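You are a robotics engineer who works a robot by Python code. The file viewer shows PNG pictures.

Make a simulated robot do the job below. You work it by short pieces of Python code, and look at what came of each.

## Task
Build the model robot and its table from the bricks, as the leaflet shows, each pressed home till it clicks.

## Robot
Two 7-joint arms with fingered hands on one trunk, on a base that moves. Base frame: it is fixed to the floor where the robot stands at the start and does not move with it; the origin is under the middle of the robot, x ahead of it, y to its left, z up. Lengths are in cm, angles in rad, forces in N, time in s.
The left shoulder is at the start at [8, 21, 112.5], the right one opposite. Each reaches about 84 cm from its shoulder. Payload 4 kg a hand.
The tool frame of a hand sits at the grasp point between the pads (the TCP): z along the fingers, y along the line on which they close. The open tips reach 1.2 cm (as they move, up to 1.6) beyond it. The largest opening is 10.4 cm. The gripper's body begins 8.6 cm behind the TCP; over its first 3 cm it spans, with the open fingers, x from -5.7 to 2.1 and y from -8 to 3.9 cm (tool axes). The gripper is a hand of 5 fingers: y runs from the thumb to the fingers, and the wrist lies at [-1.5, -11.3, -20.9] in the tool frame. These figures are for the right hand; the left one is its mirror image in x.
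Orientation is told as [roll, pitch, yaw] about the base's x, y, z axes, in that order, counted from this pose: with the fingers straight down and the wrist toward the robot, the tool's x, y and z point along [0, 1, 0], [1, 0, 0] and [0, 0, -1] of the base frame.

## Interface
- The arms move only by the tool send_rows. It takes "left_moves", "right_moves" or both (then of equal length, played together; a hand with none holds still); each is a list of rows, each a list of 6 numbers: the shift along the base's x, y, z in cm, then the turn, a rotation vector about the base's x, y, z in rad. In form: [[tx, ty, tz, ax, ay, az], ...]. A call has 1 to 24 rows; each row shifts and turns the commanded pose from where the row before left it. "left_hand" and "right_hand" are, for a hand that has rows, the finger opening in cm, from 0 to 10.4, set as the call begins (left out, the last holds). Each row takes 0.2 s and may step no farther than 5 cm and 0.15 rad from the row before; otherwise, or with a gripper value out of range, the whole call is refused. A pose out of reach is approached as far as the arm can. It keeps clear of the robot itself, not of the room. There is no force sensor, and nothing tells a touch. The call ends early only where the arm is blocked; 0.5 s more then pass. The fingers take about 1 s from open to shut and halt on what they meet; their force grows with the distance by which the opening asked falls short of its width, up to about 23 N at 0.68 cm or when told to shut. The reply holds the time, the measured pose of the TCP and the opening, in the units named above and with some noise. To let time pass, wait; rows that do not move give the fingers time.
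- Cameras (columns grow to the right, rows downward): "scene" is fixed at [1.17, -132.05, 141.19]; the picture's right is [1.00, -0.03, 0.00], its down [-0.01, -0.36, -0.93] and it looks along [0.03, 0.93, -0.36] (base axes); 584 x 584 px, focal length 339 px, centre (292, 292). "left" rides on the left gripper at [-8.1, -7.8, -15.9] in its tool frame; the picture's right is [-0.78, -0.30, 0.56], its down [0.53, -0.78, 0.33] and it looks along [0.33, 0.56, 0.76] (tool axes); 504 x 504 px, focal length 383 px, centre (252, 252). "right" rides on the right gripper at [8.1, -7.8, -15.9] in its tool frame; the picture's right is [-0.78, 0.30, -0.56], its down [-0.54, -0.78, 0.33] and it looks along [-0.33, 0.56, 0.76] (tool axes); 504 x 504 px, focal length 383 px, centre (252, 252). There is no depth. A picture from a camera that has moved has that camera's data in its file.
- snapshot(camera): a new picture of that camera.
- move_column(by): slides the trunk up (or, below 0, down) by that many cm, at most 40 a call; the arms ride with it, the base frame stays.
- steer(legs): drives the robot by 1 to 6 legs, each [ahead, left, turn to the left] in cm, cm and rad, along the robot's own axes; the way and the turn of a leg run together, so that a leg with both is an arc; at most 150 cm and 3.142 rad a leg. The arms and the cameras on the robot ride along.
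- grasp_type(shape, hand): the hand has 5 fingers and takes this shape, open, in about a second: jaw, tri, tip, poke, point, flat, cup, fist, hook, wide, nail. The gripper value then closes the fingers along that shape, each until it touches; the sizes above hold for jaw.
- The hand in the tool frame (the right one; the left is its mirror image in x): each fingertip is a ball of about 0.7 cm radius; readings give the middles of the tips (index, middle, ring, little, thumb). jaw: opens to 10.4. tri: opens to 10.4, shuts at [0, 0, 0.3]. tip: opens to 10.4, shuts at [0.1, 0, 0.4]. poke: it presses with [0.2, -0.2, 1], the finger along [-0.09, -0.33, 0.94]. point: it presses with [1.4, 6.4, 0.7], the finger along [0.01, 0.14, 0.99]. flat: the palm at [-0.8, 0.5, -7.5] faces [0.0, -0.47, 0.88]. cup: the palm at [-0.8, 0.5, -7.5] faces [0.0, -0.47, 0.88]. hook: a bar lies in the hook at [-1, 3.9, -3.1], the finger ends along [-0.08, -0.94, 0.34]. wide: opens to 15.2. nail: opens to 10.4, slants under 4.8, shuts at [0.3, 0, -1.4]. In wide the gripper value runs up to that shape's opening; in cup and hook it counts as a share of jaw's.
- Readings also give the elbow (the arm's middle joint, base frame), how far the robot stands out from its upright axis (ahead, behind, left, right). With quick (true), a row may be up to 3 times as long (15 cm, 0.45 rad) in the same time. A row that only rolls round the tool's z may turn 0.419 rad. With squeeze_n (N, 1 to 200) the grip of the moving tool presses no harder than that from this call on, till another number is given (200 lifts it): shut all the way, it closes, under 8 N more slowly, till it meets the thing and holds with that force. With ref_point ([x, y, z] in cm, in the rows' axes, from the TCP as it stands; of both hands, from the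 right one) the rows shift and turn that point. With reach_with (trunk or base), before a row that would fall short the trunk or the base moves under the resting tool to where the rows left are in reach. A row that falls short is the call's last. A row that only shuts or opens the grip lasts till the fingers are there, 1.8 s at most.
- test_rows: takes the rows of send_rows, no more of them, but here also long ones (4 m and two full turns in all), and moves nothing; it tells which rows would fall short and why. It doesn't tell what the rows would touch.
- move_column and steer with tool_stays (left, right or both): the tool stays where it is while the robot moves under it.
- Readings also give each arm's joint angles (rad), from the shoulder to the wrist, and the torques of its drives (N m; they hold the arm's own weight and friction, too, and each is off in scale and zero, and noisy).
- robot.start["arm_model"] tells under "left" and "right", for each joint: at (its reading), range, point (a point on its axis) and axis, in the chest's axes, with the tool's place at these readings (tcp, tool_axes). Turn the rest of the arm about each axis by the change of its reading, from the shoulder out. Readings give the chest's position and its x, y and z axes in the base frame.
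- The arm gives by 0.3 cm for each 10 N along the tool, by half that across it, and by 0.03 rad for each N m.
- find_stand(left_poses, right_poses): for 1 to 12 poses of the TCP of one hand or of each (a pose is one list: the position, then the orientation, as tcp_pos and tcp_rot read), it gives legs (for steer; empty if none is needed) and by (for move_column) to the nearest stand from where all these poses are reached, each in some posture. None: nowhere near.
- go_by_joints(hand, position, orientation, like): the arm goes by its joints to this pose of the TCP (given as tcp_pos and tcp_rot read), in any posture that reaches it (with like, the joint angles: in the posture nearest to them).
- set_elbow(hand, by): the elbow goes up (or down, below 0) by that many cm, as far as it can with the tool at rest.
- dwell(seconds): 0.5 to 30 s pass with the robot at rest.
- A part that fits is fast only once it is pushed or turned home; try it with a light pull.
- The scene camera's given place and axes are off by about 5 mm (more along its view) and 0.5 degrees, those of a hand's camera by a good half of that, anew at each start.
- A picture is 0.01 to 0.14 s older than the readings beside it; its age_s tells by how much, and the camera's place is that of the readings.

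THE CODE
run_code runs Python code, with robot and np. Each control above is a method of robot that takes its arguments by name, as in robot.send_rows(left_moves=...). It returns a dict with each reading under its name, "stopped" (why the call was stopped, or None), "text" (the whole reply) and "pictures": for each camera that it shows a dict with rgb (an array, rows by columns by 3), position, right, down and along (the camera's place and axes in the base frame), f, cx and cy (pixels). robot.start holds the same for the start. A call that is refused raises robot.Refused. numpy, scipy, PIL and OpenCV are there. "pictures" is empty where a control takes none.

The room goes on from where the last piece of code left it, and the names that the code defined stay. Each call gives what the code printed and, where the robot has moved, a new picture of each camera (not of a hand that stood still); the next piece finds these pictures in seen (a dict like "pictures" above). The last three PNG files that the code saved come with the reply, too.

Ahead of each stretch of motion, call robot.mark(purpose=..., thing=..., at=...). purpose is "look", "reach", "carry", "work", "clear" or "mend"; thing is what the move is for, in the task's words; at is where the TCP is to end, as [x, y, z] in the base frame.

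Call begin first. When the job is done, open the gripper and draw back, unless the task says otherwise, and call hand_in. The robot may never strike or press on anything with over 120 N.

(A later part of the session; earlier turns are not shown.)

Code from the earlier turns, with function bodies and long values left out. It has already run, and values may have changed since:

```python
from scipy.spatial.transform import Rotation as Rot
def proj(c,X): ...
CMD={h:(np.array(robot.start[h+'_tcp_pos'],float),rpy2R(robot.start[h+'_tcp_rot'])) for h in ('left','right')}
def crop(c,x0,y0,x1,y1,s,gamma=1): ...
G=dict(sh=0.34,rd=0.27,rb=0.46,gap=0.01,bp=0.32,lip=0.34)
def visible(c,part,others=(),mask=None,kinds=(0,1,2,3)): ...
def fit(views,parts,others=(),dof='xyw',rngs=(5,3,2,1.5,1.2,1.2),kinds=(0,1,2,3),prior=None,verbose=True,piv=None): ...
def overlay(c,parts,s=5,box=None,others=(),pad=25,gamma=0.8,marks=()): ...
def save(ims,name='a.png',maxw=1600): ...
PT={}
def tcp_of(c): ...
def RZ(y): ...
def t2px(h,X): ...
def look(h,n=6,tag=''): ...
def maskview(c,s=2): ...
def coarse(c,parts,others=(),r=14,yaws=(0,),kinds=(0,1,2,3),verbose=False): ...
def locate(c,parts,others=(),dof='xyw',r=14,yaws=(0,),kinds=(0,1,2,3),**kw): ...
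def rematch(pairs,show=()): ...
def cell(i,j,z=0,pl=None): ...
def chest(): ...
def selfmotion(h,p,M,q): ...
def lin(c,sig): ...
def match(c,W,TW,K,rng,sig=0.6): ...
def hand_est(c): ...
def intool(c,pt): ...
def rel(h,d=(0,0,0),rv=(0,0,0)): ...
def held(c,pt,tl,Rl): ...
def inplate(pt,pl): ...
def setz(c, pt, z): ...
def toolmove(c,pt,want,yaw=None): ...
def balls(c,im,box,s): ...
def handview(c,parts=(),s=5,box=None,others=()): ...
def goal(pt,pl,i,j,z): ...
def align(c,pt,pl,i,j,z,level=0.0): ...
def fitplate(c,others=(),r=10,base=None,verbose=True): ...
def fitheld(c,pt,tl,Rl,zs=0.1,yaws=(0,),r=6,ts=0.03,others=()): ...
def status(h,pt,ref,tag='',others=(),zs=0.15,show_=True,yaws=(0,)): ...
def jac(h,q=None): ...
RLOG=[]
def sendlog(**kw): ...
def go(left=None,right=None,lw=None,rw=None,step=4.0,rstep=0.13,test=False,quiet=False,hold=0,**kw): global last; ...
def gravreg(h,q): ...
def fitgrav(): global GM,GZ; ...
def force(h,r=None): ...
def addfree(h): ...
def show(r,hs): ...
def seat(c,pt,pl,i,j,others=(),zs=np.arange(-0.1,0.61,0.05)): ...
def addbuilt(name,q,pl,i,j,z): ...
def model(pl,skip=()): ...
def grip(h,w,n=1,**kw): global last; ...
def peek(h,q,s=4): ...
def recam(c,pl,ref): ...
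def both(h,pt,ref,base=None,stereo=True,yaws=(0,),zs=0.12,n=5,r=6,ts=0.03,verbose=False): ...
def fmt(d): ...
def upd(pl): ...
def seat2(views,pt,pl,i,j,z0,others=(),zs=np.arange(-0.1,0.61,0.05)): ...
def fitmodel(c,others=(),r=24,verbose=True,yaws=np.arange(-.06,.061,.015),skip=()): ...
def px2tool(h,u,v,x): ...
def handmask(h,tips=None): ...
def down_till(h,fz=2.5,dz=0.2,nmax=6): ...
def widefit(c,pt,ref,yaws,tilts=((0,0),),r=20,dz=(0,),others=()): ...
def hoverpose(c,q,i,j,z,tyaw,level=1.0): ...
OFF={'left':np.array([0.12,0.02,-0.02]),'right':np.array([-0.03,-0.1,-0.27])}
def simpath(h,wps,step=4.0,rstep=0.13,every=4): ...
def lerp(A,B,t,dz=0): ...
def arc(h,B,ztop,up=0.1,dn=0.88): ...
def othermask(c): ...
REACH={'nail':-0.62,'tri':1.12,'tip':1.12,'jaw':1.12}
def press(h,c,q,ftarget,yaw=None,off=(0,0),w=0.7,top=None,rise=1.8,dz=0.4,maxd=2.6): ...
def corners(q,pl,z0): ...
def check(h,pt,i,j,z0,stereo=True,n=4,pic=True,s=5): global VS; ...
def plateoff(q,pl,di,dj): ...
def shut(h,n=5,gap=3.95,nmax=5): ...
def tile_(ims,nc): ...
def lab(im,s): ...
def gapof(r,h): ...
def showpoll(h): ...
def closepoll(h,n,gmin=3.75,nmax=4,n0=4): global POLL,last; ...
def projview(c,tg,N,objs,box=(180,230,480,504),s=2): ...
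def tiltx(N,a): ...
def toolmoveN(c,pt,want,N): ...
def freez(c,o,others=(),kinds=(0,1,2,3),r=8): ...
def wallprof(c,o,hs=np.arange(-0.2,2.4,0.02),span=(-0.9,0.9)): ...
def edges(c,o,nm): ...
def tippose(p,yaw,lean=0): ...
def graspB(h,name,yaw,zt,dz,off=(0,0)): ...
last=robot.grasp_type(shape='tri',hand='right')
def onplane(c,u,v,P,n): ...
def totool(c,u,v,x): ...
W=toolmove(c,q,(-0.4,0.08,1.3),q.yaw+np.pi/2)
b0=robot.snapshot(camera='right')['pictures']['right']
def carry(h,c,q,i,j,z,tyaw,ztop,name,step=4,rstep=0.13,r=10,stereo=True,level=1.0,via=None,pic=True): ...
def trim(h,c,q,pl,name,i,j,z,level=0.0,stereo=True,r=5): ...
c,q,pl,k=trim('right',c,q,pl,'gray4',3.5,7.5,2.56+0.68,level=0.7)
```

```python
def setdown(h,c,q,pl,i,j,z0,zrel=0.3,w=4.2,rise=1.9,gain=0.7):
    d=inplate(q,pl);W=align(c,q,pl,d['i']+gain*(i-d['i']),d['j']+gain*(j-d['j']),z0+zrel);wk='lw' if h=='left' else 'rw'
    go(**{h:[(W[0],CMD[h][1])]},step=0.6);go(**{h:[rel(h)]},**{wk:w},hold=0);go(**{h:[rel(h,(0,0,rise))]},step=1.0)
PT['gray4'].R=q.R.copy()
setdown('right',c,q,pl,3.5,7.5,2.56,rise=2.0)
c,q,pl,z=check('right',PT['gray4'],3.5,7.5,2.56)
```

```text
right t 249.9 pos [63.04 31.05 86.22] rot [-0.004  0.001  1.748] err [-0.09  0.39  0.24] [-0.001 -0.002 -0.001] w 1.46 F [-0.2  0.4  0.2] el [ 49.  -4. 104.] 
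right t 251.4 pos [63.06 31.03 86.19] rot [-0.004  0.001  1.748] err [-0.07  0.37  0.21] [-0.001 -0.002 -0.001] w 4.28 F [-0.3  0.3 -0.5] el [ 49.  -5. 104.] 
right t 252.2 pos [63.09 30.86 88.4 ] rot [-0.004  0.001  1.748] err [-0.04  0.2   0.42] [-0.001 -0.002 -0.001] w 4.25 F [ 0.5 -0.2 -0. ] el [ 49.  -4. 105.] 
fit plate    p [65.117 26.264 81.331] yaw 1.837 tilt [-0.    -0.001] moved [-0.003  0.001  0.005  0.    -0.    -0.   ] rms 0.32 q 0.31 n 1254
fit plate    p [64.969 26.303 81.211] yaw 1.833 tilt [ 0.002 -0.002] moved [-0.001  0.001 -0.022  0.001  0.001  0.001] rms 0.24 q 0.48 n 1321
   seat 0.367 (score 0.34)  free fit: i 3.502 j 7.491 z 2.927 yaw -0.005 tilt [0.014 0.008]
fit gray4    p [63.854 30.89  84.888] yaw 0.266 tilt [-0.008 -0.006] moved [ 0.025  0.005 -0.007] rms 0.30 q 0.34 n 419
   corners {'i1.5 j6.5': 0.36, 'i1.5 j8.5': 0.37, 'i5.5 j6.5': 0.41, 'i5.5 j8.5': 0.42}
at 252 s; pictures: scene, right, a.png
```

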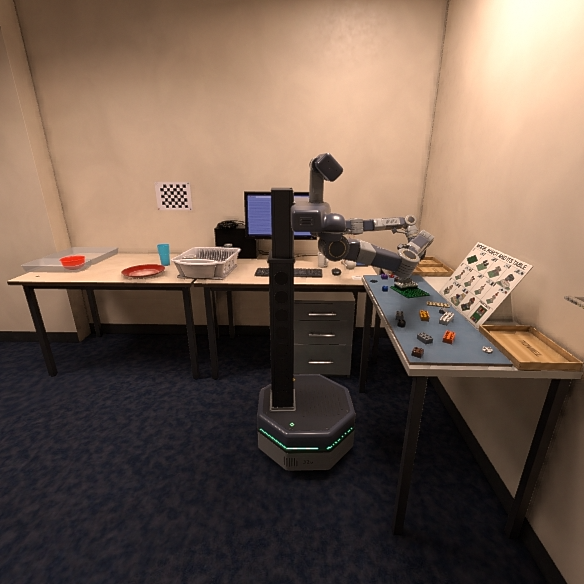

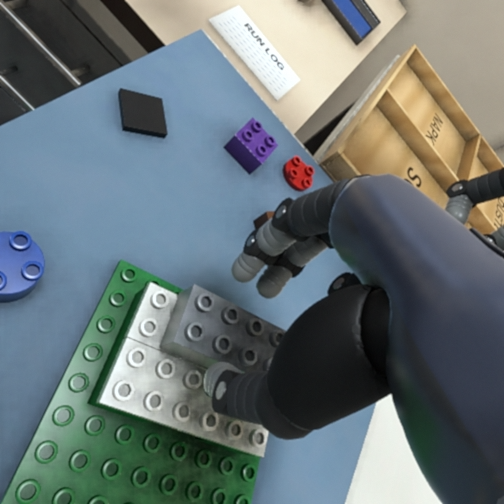

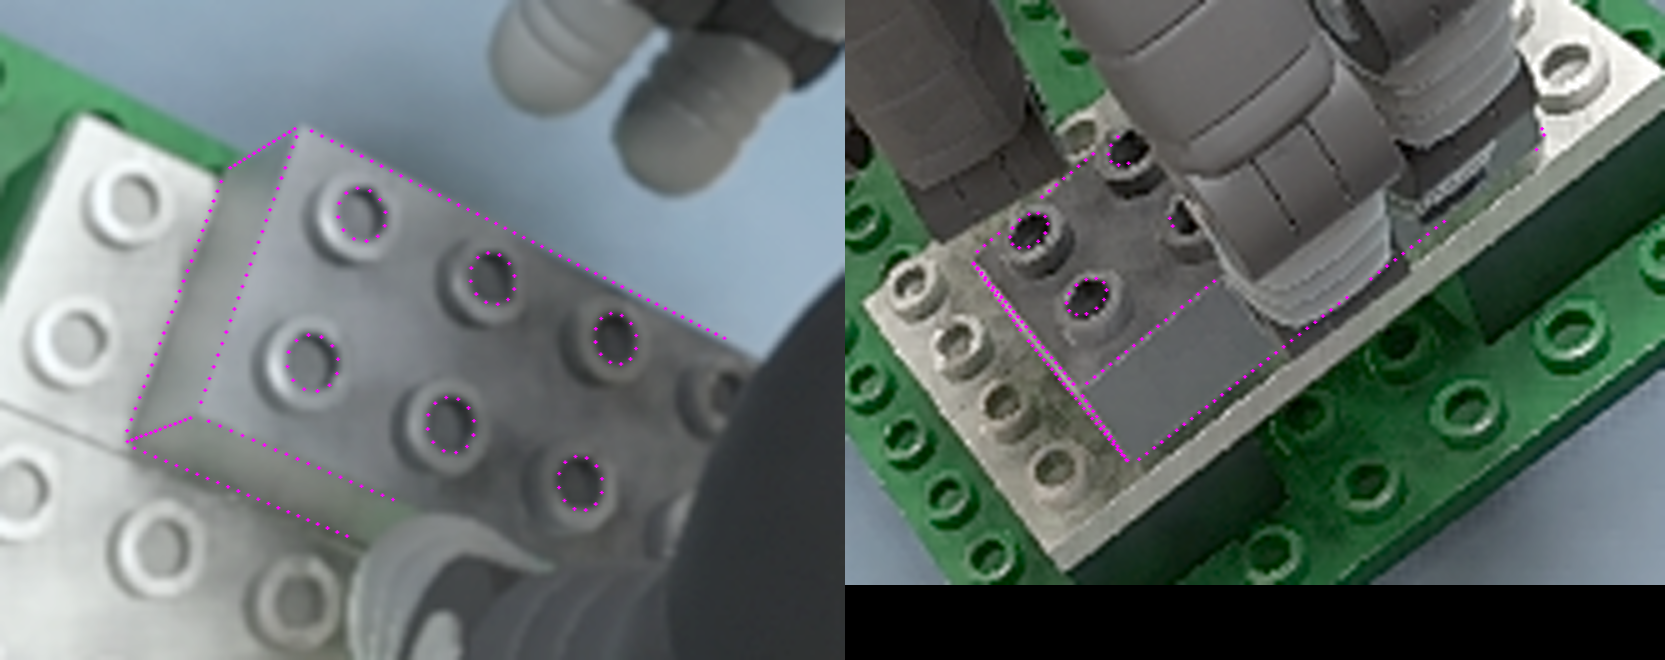

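```python
robot.mark(purpose='work',thing='gray 2x4 brick',at=[float(v) for v in cell(3.5,7.5,2.56+1.92+0.44+1.1)])
press('right',c,q,19,yaw=pl.yaw)
c,q,pl,z=check('right',PT['gray4'],3.5,7.5,2.56)
```

```text
press [(0.45, 88.28, [0.0, 0.6, 7.6]), (0.99, 87.97, [0.8, 0.9, 14.8]), (1.23, 88.0, [0.8, 1.7, 18.9]), (1.43, 87.92, [-0.5, 1.5, 20.8])]
right t 257.2 pos [63.86 30.61 89.47] rot [-0.003 -0.001  1.839] err [0.1  0.09 0.17] [ 0.001 -0.005  0.   ] w 0.71 F [ 0.1  0.2 -0.2] el [ 49.  -3. 106.] 
fit plate    p [65.127 26.159 81.255] yaw 1.837 tilt [-0.001 -0.001] moved [-0.005  0.    -0.004  0.001 -0.001 -0.001] rms 0.33 q 0.30 n 1444
fit plate    p [65.06  26.29  81.244] yaw 1.835 tilt [ 0.001 -0.003] moved [-0.004  0.006 -0.015  0.001  0.001  0.   ] rms 0.24 q 0.49 n 1465
   seat 0.106 (score 0.19)  free fit: i 3.485 j 7.500 z 2.666 yaw -0.006 tilt [0.003 0.008]
fit gray4    p [63.859 30.786 84.525] yaw 0.267 tilt [-0.021  0.   ] moved [ 0.    -0.001 -0.02 ] rms 0.36 q 0.20 n 537
   corners {'i1.5 j6.5': 0.06, 'i1.5 j8.5': 0.04, 'i5.5 j6.5': 0.18, 'i5.5 j8.5': 0.16}
at 257 s; pictures: scene, right, a.png
```

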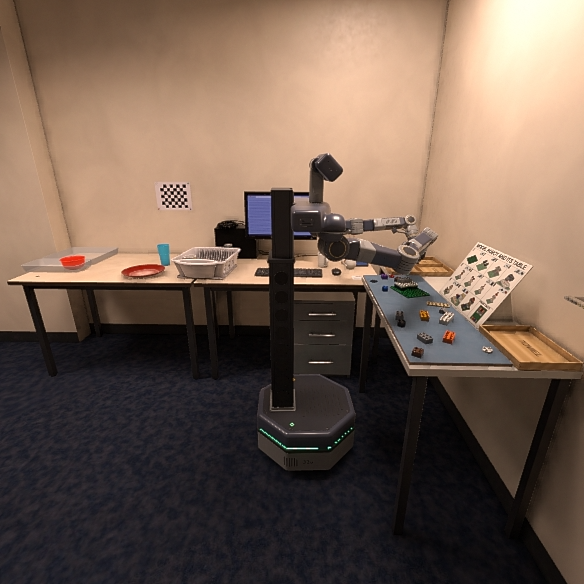

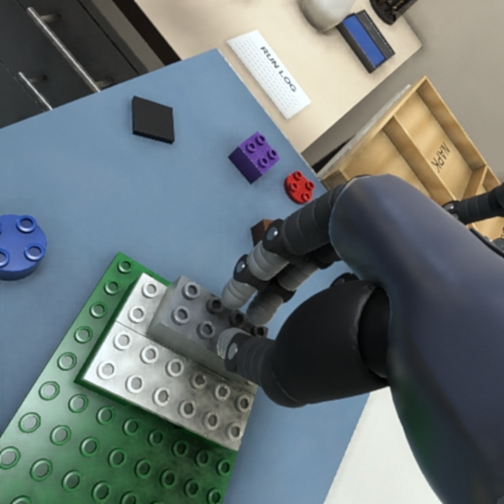

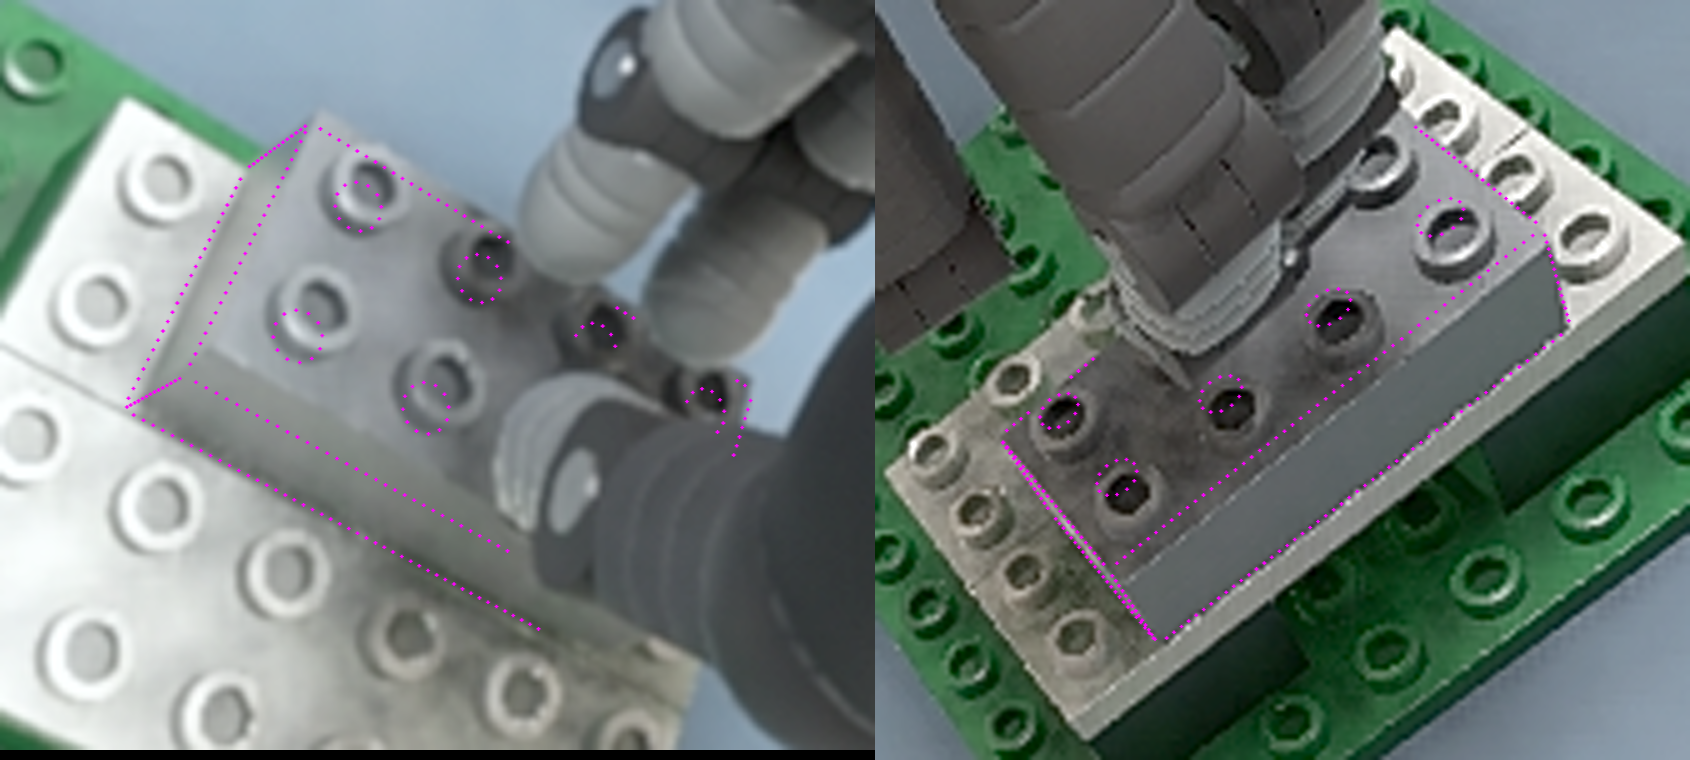

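```python
def tiltfit(views,pt,pl,i,j,z0,oth):
    res=[];g0=goal(pt,pl,i,j,z0)
    for z in (0,0.12,0.24,0.36):
      for a in (-.12,-.06,0,.06,.12):
        for b in (-.06,-.03,0,.03,.06) if max(pt.nx,pt.ny)>2 else (-.12,-.06,0,.06,.12):
            if pt.nx>=pt.ny: rv=[a,b,0]
            else: rv=[b,a,0]
            lift=abs(rv[0])*pt.ny*.8+abs(rv[1])*pt.nx*.8
            if z<lift-0.1 or z+lift>0.62: continue
            o=g0.copy(g0.p+pl.R[:,2]*z,g0.R@Rot.from_rotvec(rv).as_matrix());s=0;n_=0
            for v in views:
                X,T,K=visible(v,o,oth)
                if len(X)<5: continue
                m,n,w=match(v,o.p+X@o.R.T,T@o.R.T,K,1.5);r=((proj(v,o.p+X@o.R.T)-m)*n).sum(1);s+=(w/(1+(r/.6)**2)).sum();n_+=len(w)
            res.append((s/max(n_,1),o))
    res.sort(key=lambda x:-x[0]);o=res[0][1].copy();fit(views,o,oth,dof='xyzuvw',prior={'x':.05,'y':.05,'w':.02},rngs=(2,1.5,1.2,1.2));print('   ',fmt(inplate(o,pl)),'\n    corners',corners(o,pl,z0));return o
def check(h,pt,i,j,z0,stereo=True,n=4,pic=True,s=5):
    global VS
    c=look(h,n);g=goal(pt,PT['plate'],i,j,z0);pl=fitmodel(c,[g],skip=(pt.name,));upd(pl);vs=[c];g=goal(pt,pl,i,j,z0)
    if stereo:
        o=look('left' if h=='right' else 'right',n);o['mask']=othermask(o);vs.append(recam(o,fitmodel(o,[g],skip=(pt.name,),r=12,yaws=(0,)),pl))
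    VS=vs;oth=model(pl,(pt.name,));q=tiltfit(vs,pt,pl,i,j,z0,oth);z=inplate(q,pl)['z']-z0
    if pic: save([overlay(v,[q],s,others=oth,gamma=.65) for v in vs],'a.png',2000)
    return c,q,pl,z
c,q,pl,z=check('right',PT['gray4'],3.5,7.5,2.56)
for r,kw in RLOG[-6:]: print(np.array(r['right_fingertips'])[[0,1,4]].tolist(),force('right',r))
```

```text
fit plate    p [65.128 26.159 81.254] yaw 1.837 tilt [-0.001 -0.001] moved [-0.005  0.001 -0.006  0.001 -0.001 -0.001] rms 0.33 q 0.30 n 1444
fit plate    p [65.06  26.291 81.245] yaw 1.835 tilt [ 0.001 -0.003] moved [-0.004  0.006 -0.015  0.001  0.001  0.   ] rms 0.24 q 0.49 n 1465
fit gray4    p [63.861 30.791 84.659] yaw 0.263 tilt [-0.041  0.12 ] moved [-0.015  0.015 -0.001 -0.005 -0.009 -0.004] rms 0.28 q 0.36 n 532
    i 3.501 j 7.503 z 2.801 yaw -0.004 tilt [0.127 0.007] 
    corners {'i1.5 j6.5': 0.42, 'i1.5 j8.5': 0.01, 'i5.5 j6.5': 0.47, 'i5.5 j8.5': 0.06}
[[0.8, 1.03, 0.46], [-0.85, 1.06, 0.39], [-0.01, -1.24, 0.17]] [-0.2  0.3 -0.6]
[[0.83, 0.75, 0.34], [-0.92, 0.9, 0.31], [0.05, -0.71, 0.14]] [0.  0.6 7.6]
[[0.77, 1.04, 0.33], [-0.87, 1.12, 0.26], [0.04, -1.22, 0.41]] [ 0.8  0.9 14.8]
[[0.87, 1.01, 0.41], [-0.85, 1.14, 0.42], [0.09, -1.14, 0.24]] [ 0.8  1.7 18.9]
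[[1.03, 1.09, 0.38], [-0.81, 0.98, 0.5], [0.03, -1.14, 0.36]] [-0.5  1.5 20.8]
[[0.74, 1.06, 0.42], [-0.95, 1.13, 0.55], [0.03, -1.14, 0.36]] [ 0.1  0.2 -0.2]
at 257 s; pictures: a.png
```

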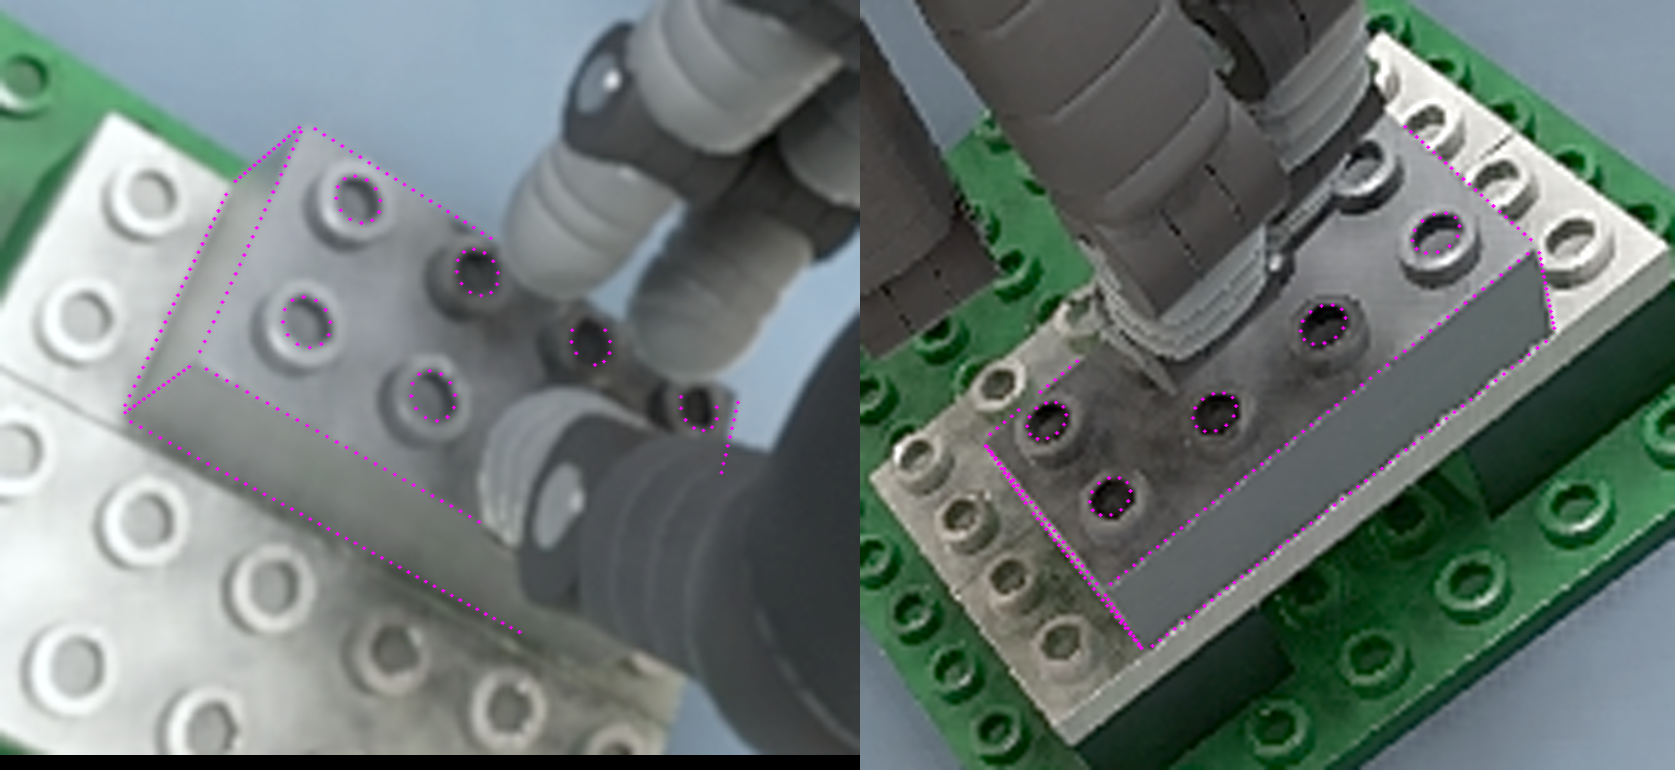

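```python
def pressat(h,c,pl,i,j,ztop,ftarget,yaw,tool=(0,1.05),w=0.7,rise=1.8,maxd=2.6,reach=None,lean=0.0):
    """press with the tool point 'tool' (x,y) over cell (i,j); ztop = height of the pressed surface over the base plate"""
    reach=REACH[last[h+'_shape']] if reach is None else reach
    p,M=tcp_of(c);N=tiltx(RZ(yaw),lean);W=(CMD[h][0]+cell(i,j,ztop,pl)-N@np.array([tool[0],tool[1],reach])-p,N@M.T@CMD[h][1]);wk={'lw' if h=='left' else 'rw':w} if w is not None else {}
    zc=max(CMD[h][0][2],W[0][2]+0.7);lat=np.linalg.norm(W[0][:2]-CMD[h][0][:2]);opn=w is not None and abs(last[h+'_grip_width']-w)>0.6
    if not opn: wk={}
    go(**{h:[(np.r_[W[0][:2],min(zc,W[0][2]+0.9) if not opn else zc],W[1])]},**wk,hold=2 if opn else 0,step=1.5,quiet=True)
    go(**{h:[(W[0]+[0,0,-0.55],W[1])]},step=0.6,quiet=True);d=0.55;log=[]
    while True:
        F=force(h);log.append((round(d,2),round(last[h+'_tcp_pos'][2],2),F.tolist()))
        if F[2]>=ftarget or d>=maxd: break
        s=float(np.clip((ftarget+1.5-F[2])/20,0.2,0.4 if F[2]<2 else 0.7));go(**{h:[rel(h,(0,0,-s))]},step=0.7,quiet=True);d+=s
    print('   press',log)
    go(**{h:[rel(h,(0,0,d+rise-0.4))]},step=1.6)
pressat('right',c,pl,3.5,7.5-0.5/1.6,2.56+1.92+0.44+0.3,20,pl.yaw)
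c,q,pl,z=check('right',PT['gray4'],3.5,7.5,2.56)
```

```text
press [(0.55, 88.16, [0.2, 0.7, 10.3]), (1.11, 87.86, [-1.2, -2.8, 15.8]), (1.39, 87.77, [1.0, -5.8, 20.7])]
right t 261.5 pos [64.08 29.53 89.76] rot [ 0.004 -0.001  1.838] err [-0.12  0.35  0.47] [-0.    -0.002 -0.001] w 0.65 F [ 0.3 -0.3  0.4] el [ 49.  -4. 106.] 
fit plate    p [64.839 26.516 81.152] yaw 1.816 tilt [ 0.    -0.001] moved [-0.001  0.005 -0.013  0.001 -0.    -0.001] rms 0.33 q 0.31 n 1461
fit plate    p [64.817 26.598 81.244] yaw 1.815 tilt [ 0.001 -0.004] moved [-0.005  0.009 -0.009  0.002  0.001 -0.   ] rms 0.22 q 0.52 n 1489
fit gray4    p [63.678 31.178 84.356] yaw 0.245 tilt [ 0.001 -0.017] moved [ 0.003 -0.02   0.036  0.015  0.001 -0.   ] rms 0.28 q 0.38 n 561
    i 3.502 j 7.505 z 2.596 yaw -0.000 tilt [-0.015  0.003] 
    corners {'i1.5 j6.5': 0.0, 'i1.5 j8.5': 0.05, 'i5.5 j6.5': 0.02, 'i5.5 j8.5': 0.07}
at 262 s; pictures: scene, right, a.png
```

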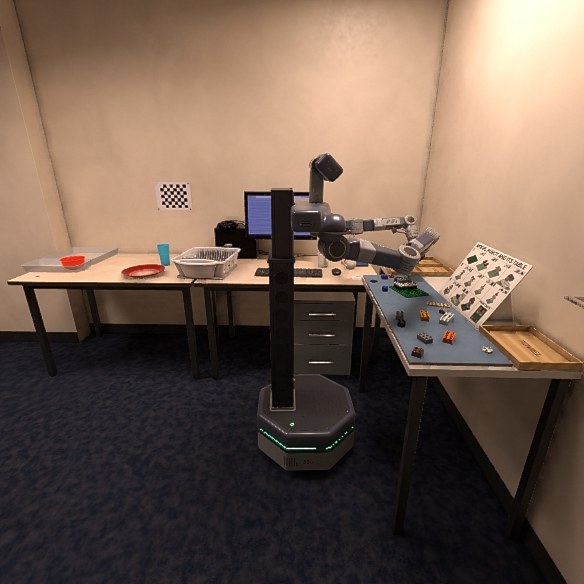

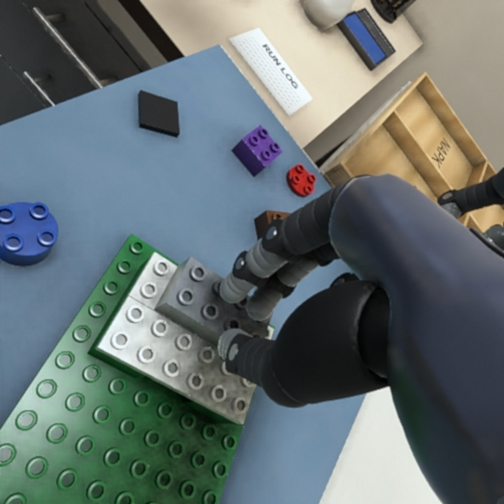

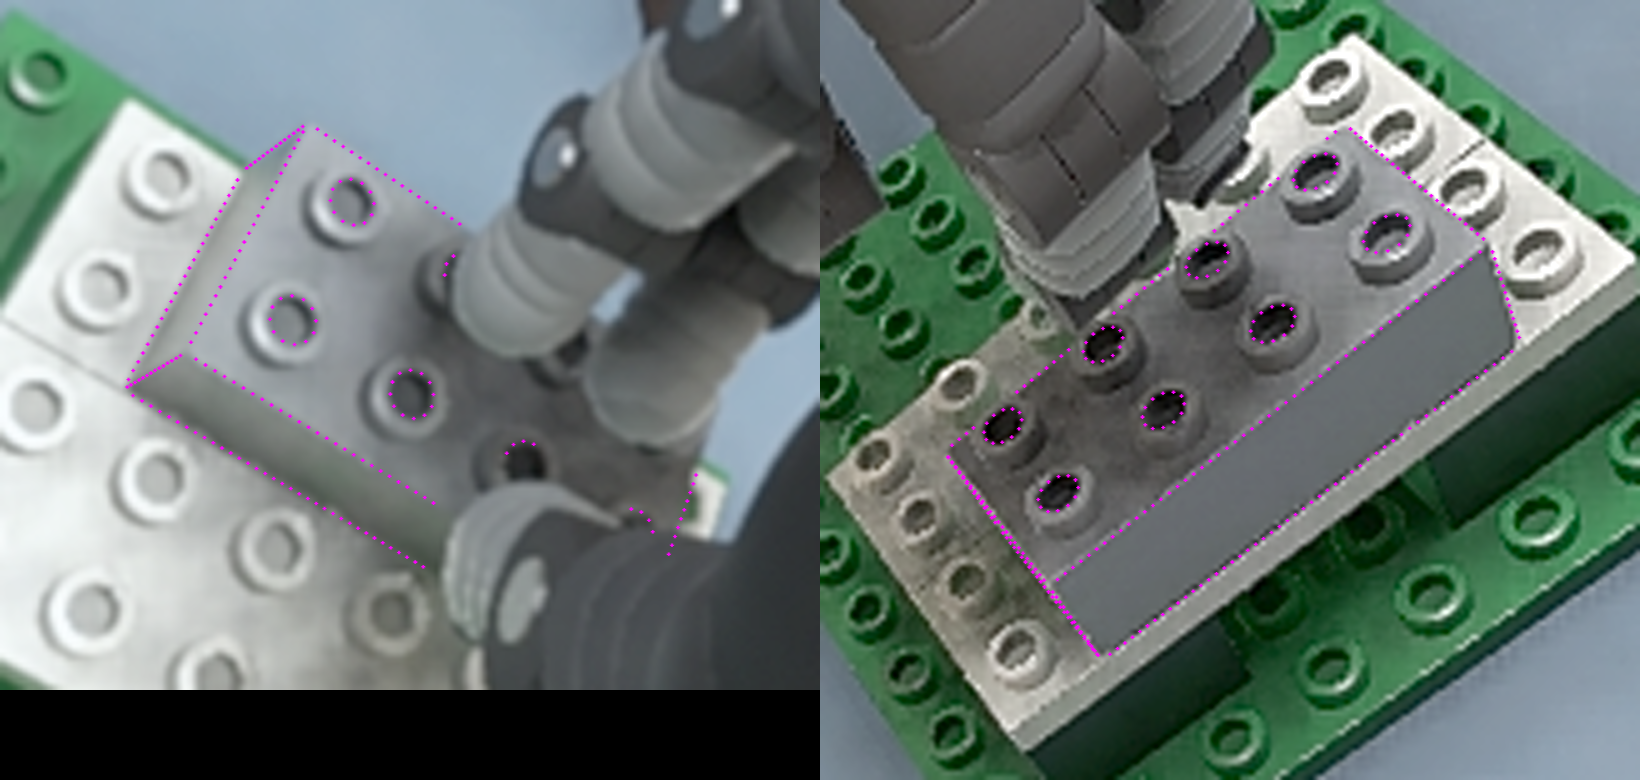

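```python
addbuilt('gray4',q,pl,3.5,7.5,2.56)
sl=PT['slope'];yw=sl.yaw+np.pi/2
def reach(h,name,yaw,want,dz,w,ztop,tilt=0.0,others=(),other=None,r=16,box=None,step=4,yaws=np.arange(-.09,.091,.03)):
    o=PT[name];N_=tiltx(RZ(yaw),tilt);B=(o.p-N_@np.array(want,float)+[0,0,dz]+OFF[h],N_)
    wps=arc(h,B,ztop);kw={h:wps,('lw' if h=='left' else 'rw'):w}
    if other: kw['left' if h=='right' else 'right']=other
    go(**kw,step=step,hold=1)
    c=look(h,4);q=o.copy();coarse(c,q,others,r,yaws);fit(c,q,others,dof='xyw',rngs=(3,2,1.5,1.2,1.2));print('   in tool',intool(c,q)[0]);PT[name]=q.copy()
    box=box or ((100,200,340,460) if h=='right' else (164,200,404,460))
    save([overlay(c,[q],4,box,gamma=.75)],'a.png',2000);return c,q
robot.mark(purpose='reach',thing='gray slope brick',at=[float(v) for v in sl.p+[-0.2,0.2,-0.4]])
last=robot.grasp_type(shape='nail',hand='right')
c,q=reach('right','slope',yw,(-0.25,0,-0.45),2.8,4.0,89.0,tilt=-0.04)
```

```text
right t 265.3 pos [69.57 -0.34 83.88] rot [-0.005 -0.039  0.824] err [-0.18  0.07  0.5 ] [-0.004 -0.003 -0.005] w 4.12 F [ 0.6  0.3 -0.9] el [ 38. -27.  98.] 
fit slope    p [70.5   -0.545 81.301] yaw -0.750 tilt [0. 0.] moved [-0.036 -0.014 -0.008] rms 0.22 q 0.40 n 194
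   in tool [-0.731  0.307  2.633]
at 265 s; pictures: scene, right, a.png
```

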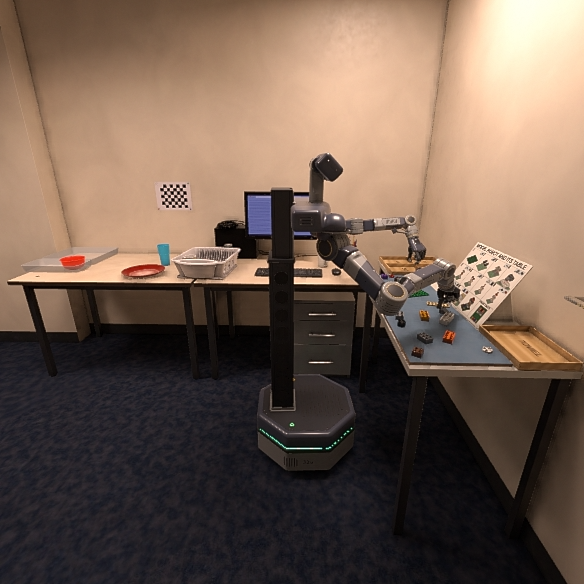

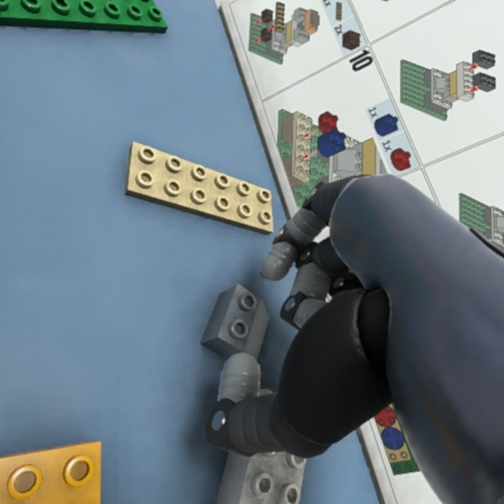

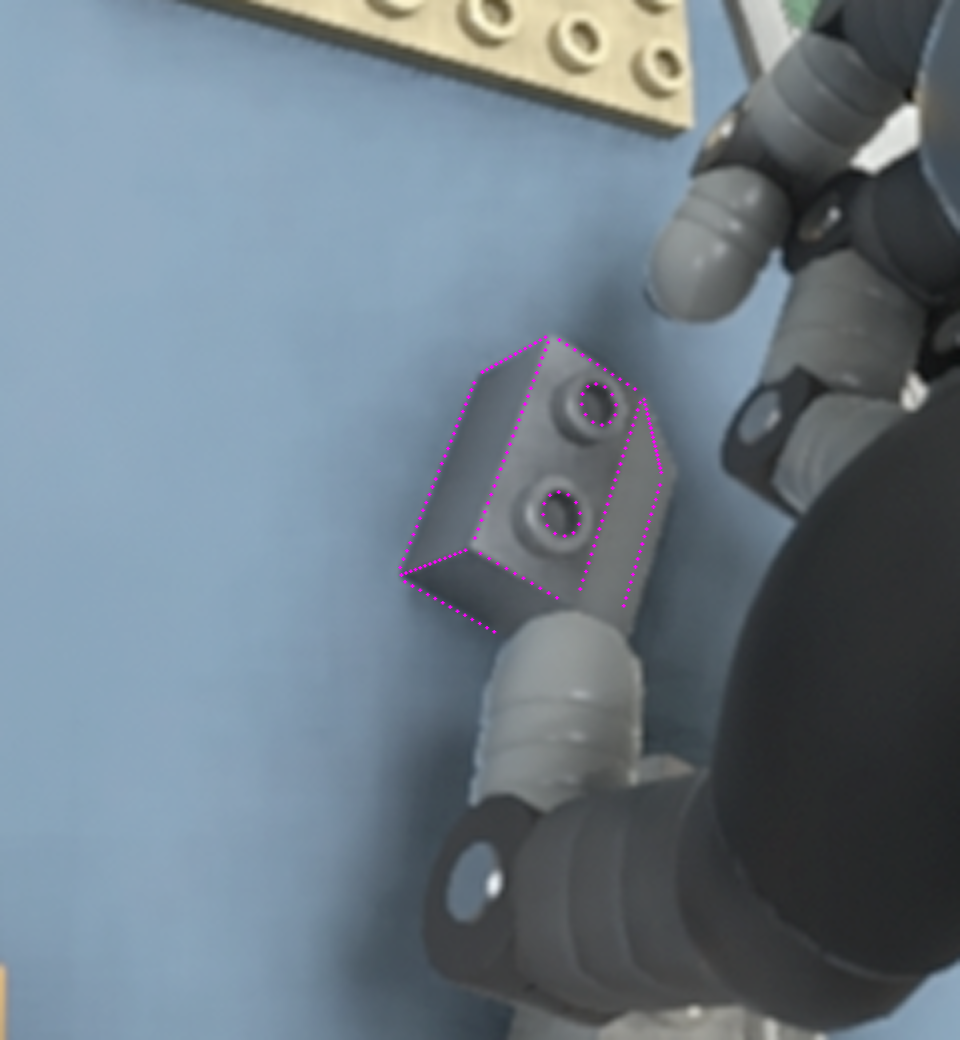

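```python
def score(c,o,oth=()):
    X,T,K=visible(c,o,oth);m,n,w=match(c,o.p+X@o.R.T,T@o.R.T,K,1.2);e=((proj(c,o.p+X@o.R.T)-m)*n).sum(1);return (w/(1+(e/.4)**2)).sum()/len(w)
for lip in (0.34,0.45,0.55,0.64,0.75,0.85): G['lip']=lip;print(lip,round(score(c,q),3))
G['lip']=0.64
w6=PT['white6'].copy();coarse(c,w6,(),14,np.arange(-.06,.061,.03));fit(c,w6,(),dof='xyw',rngs=(3,2,1.5,1.2))
N=tiltx(RZ(q.yaw+np.pi/2),-0.04);tg=q.p-N@np.array([-0.25,0,-0.45])
im=projview(c,tg,N,[w6,q],box=(120,230,400,504),s=3)
save([overlay(c,[q,w6],3,(120,230,400,504),gamma=.75),im],'a.png',2000)
th=tg+N@np.array([-0.3,-5.1,-2.4]);nn=w6.R[:,1];print(th,(th-w6.p)@nn-1.6,(th-w6.p)@w6.R[:,0])
print('thumb hub',totool(c,100+475/4,200+880/4,0.6),totool(c,100+475/4,200+880/4,1.0))
```

```text
0.34 0.414
0.45 0.409
0.55 0.416
0.64 0.466
0.75 0.473
0.85 0.424
fit white6   p [68.094 -8.381 81.301] yaw 0.850 tilt [0. 0.] moved [-0.011 -0.011 -0.007] rms 0.30 q 0.38 n 63
[67.011 -4.366 83.045] 1.8626719636308993 2.301998602057979
thumb hub [ 0.6   -4.982 -1.752] [ 1.    -5.13  -2.518]
at 265 s; pictures: a.png
```

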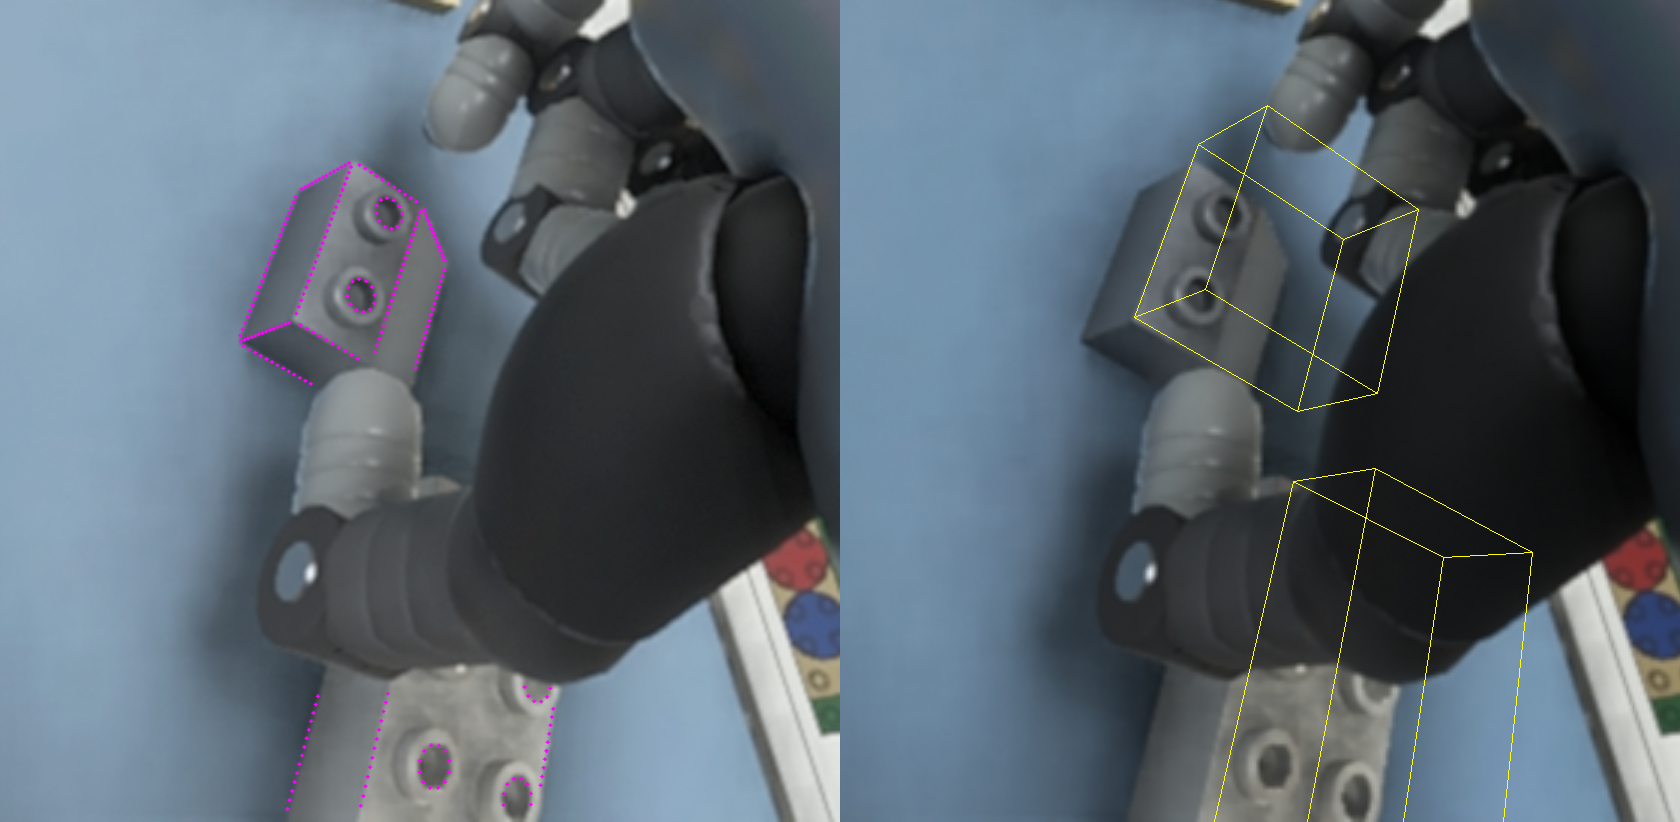

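```python
print('middle DIP hub',totool(c,100+760/4,200+415/4,-0.1))
W=toolmoveN(c,q,(-0.2,0,-0.4),N)
go(right=[(W[0]+[0,0,2.2],W[1]),W],step=0.8)
b0=robot.snapshot(camera='right')['pictures']['right']
if abs(force('right')[2])<3:
    g_=closepoll('right',5,gmin=4.2,nmax=2,n0=2)
    robot.mark(purpose='carry',thing='gray slope brick',at=[float(v) for v in cell(3.5,5.8,2.56)])
    go(right=[rel('right',(0,0,3.0))],step=1.0,hold=2);showpoll('right');print(np.array(last['right_fingertips'])[[0,1,4]].tolist())
c=look('right',3)
q=widefit(c,PT['slope'],(np.array([-0.2,0,-0.1]),N.T@PT['slope'].R),yaws=(-0.15,-0.07,0,0.07,0.15),tilts=((0,0),(.15,0),(-.15,0),(0,.15),(0,-.15)),dz=(0,2.6),r=14)
save([crop(b0,140,200,360,440,3,.8),overlay(c,[q],3,(140,200,360,440),gamma=.8)],'a.png',2000)
```

```text
middle DIP hub [-0.1    0.215 -3.172]
right t 267.3 pos [70.37 -0.27 80.63] rot [-0.005 -0.039  0.826] err [-0.06  0.19  0.27] [-0.006 -0.005 -0.   ] w 3.98 F [-0.4 -0.7  1.5] el [ 38. -26.  97.] 
right t 270.3 pos [70.28 -0.26 83.55] rot [-0.005 -0.039  0.826] err [-0.15  0.2   0.19] [-0.006 -0.005 -0.   ] w 2.75 F [-0.7 -0.5  1.1] el [ 38. -26.  98.] 
  t 268.8 gap 4.25 z 80.58 F [-0.1 -0.1  0. ] [[0.26, 2.0, -1.34], [0.17, -2.25, -1.57]]
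  t 269.2 gap 4.40 z 80.58 F [-0.2 -0.1  0.4] [[0.17, 2.15, -1.35], [0.17, -2.25, -1.57]]
[[0.17, 2.15, -1.35], [-0.87, -0.35, -5.63], [0.17, -2.25, -1.57]]
  score 0.32 in tool [-0.481  0.15  -0.115] yaw -0.712 tilt [-0.021 -0.017] z 83.74
  score 0.32 in tool [-0.491  0.172 -0.099] yaw -0.709 tilt [-0.025 -0.02 ] z 83.72
  score 0.31 in tool [-0.484  0.136 -0.101] yaw -0.715 tilt [-0.016 -0.014] z 83.72
at 270 s; pictures: scene, right, a.png
```

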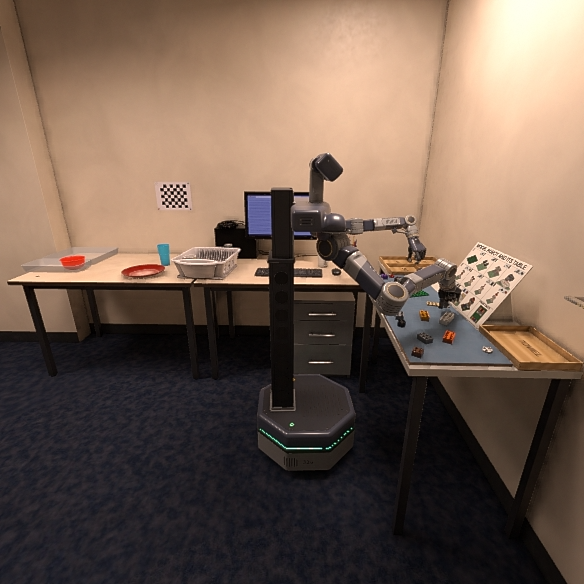

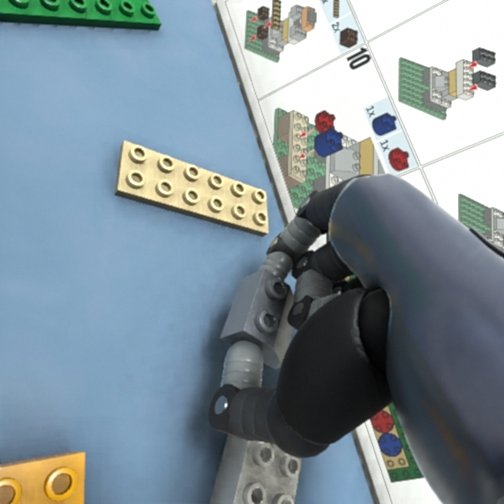

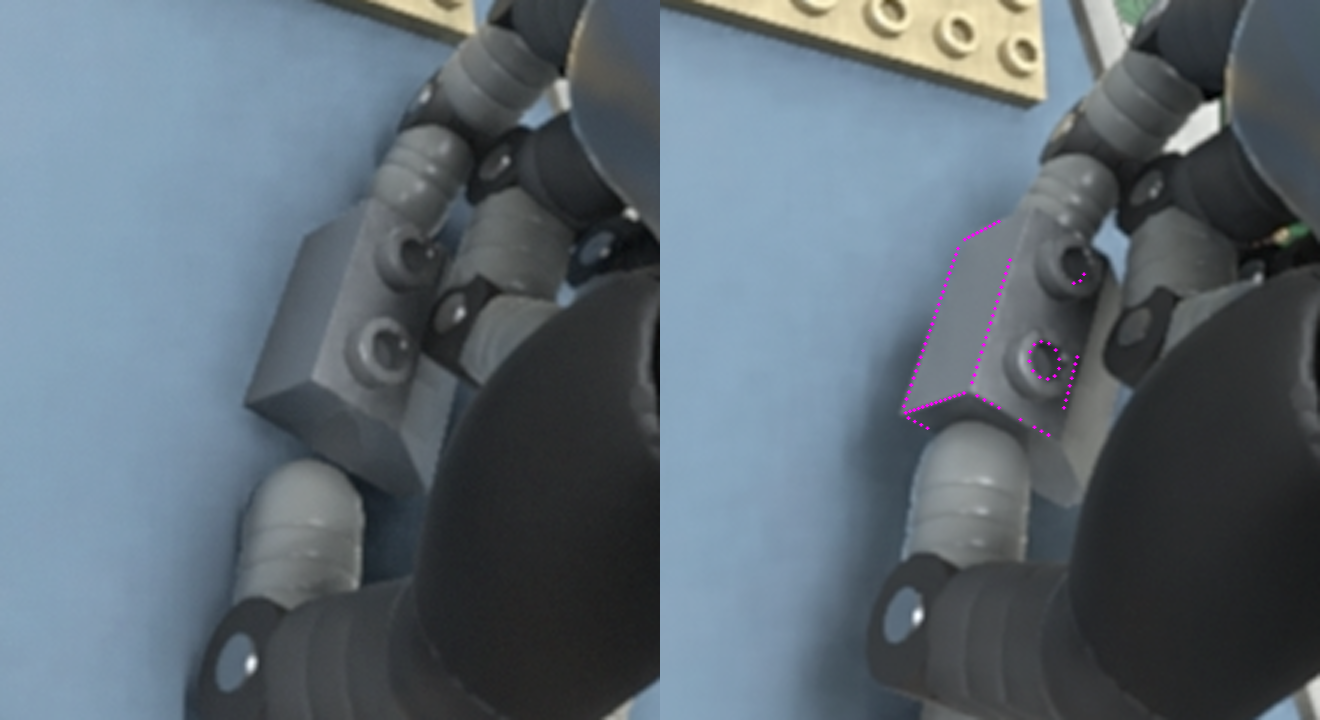

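```python
q=held(c,PT['slope'],np.array([-0.35,0.0,-0.35]),N.T@PT['slope'].R);fit(c,q,(),dof='xyzuvw',prior={'z':.08,'u':.03,'v':.03},rngs=(3,2,1.5,1.2,1.2));print(intool(c,q)[0])
c,q,pl,k=carry('right',c,q,3.5,5.05,2.56+1.3,0.245,87.0,'slope',level=1.0)
```

```text
fit slope    p [70.555 -0.516 83.964] yaw -0.731 tilt [-0.006 -0.   ] moved [-0.014 -0.049  0.     0.004 -0.005  0.016] rms 0.24 q 0.28 n 100
[-0.374 -0.034 -0.351]
right t 273.6 pos [64.58 27.81 85.24] rot [-0.001 -0.035  0.231] err [0.02 0.16 0.17] [-0.001 -0.001  0.002] w 2.75 F [-0.2 -0.2  0.5] el [ 48.  -6. 101.] 
   tips [[0.17, 2.15, -1.35], [-0.87, -0.35, -5.63], [0.17, -2.25, -1.57]]
fit slope    p [64.569 27.409 85.643] yaw -1.316 tilt [-0.012  0.005] moved [ 0.011  0.003  0.001 -0.002 -0.011  0.005] rms 0.29 q 0.24 n 100
   mono   i 3.560 j 4.908 z 3.853 yaw 0.009 tilt [0.006 0.012] in tool [-0.382 -0.002 -0.351]
fit slope    p [64.522 27.438 85.768] yaw -1.323 tilt [-0.017 -0.015] moved [-0.057 -0.009  0.124  0.02  -0.005 -0.007] rms 0.29 q 0.30 n 241
   stereo i 3.536 j 4.933 z 3.978 yaw 0.001 tilt [-0.012  0.022] in tool [-0.343 -0.036 -0.477]
at 274 s; pictures: scene, right, a.png
```

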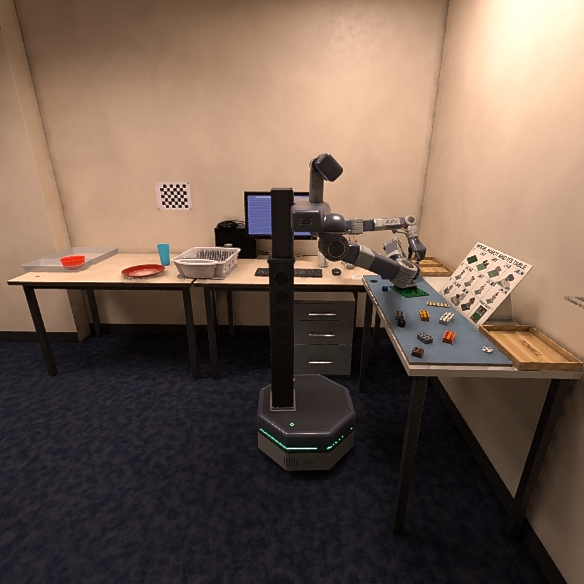

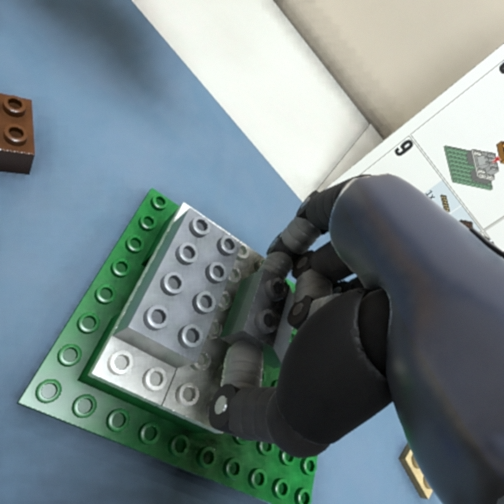

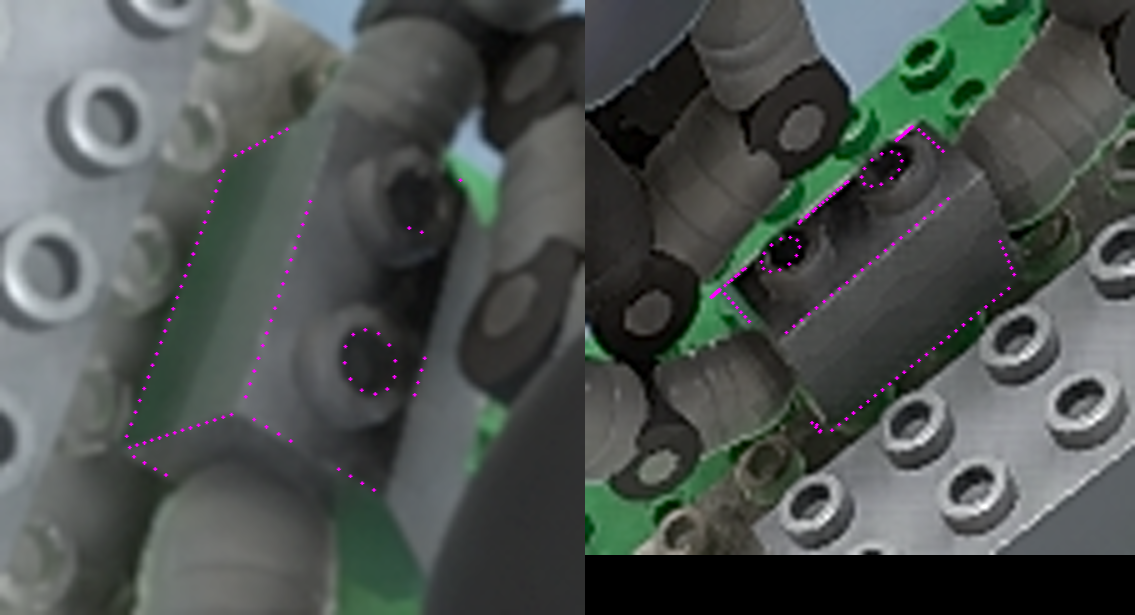

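```python
c,q,pl,k=trim('right',c,q,pl,'slope',3.5,5.43,2.56+0.72,level=0.5)
save([overlay(v,[q],5,others=model(pl),gamma=.6) for v in (c,k)],'a.png',2000)
```

```text
right t 274.5 pos [64.24 28.57 84.63] rot [-0.011 -0.021  0.227] err [-0.06  0.17  0.26] [-0.006  0.001 -0.001] w 2.75 F [-0.2 -0.9  0.2] el [ 48.  -5. 102.] 
fit slope    p [64.349 28.101 85.289] yaw -1.318 tilt [-0.007 -0.002] moved [ 0.068  0.008  0.001 -0.001 -0.001  0.018] rms 0.21 q 0.44 n 55
   mono   i 3.503 j 5.473 z 3.338 yaw 0.011 tilt [0.003 0.008] in tool [-0.315 -0.039 -0.478]
fit slope    p [64.25  28.169 85.423] yaw -1.322 tilt [-0.005 -0.009] moved [-0.096  0.055  0.134  0.007  0.002 -0.004] rms 0.25 q 0.45 n 173
   stereo i 3.453 j 5.530 z 3.472 yaw 0.007 tilt [-0.004  0.008] in tool [-0.229 -0.118 -0.615]
at 275 s; pictures: scene, right, a.png
```

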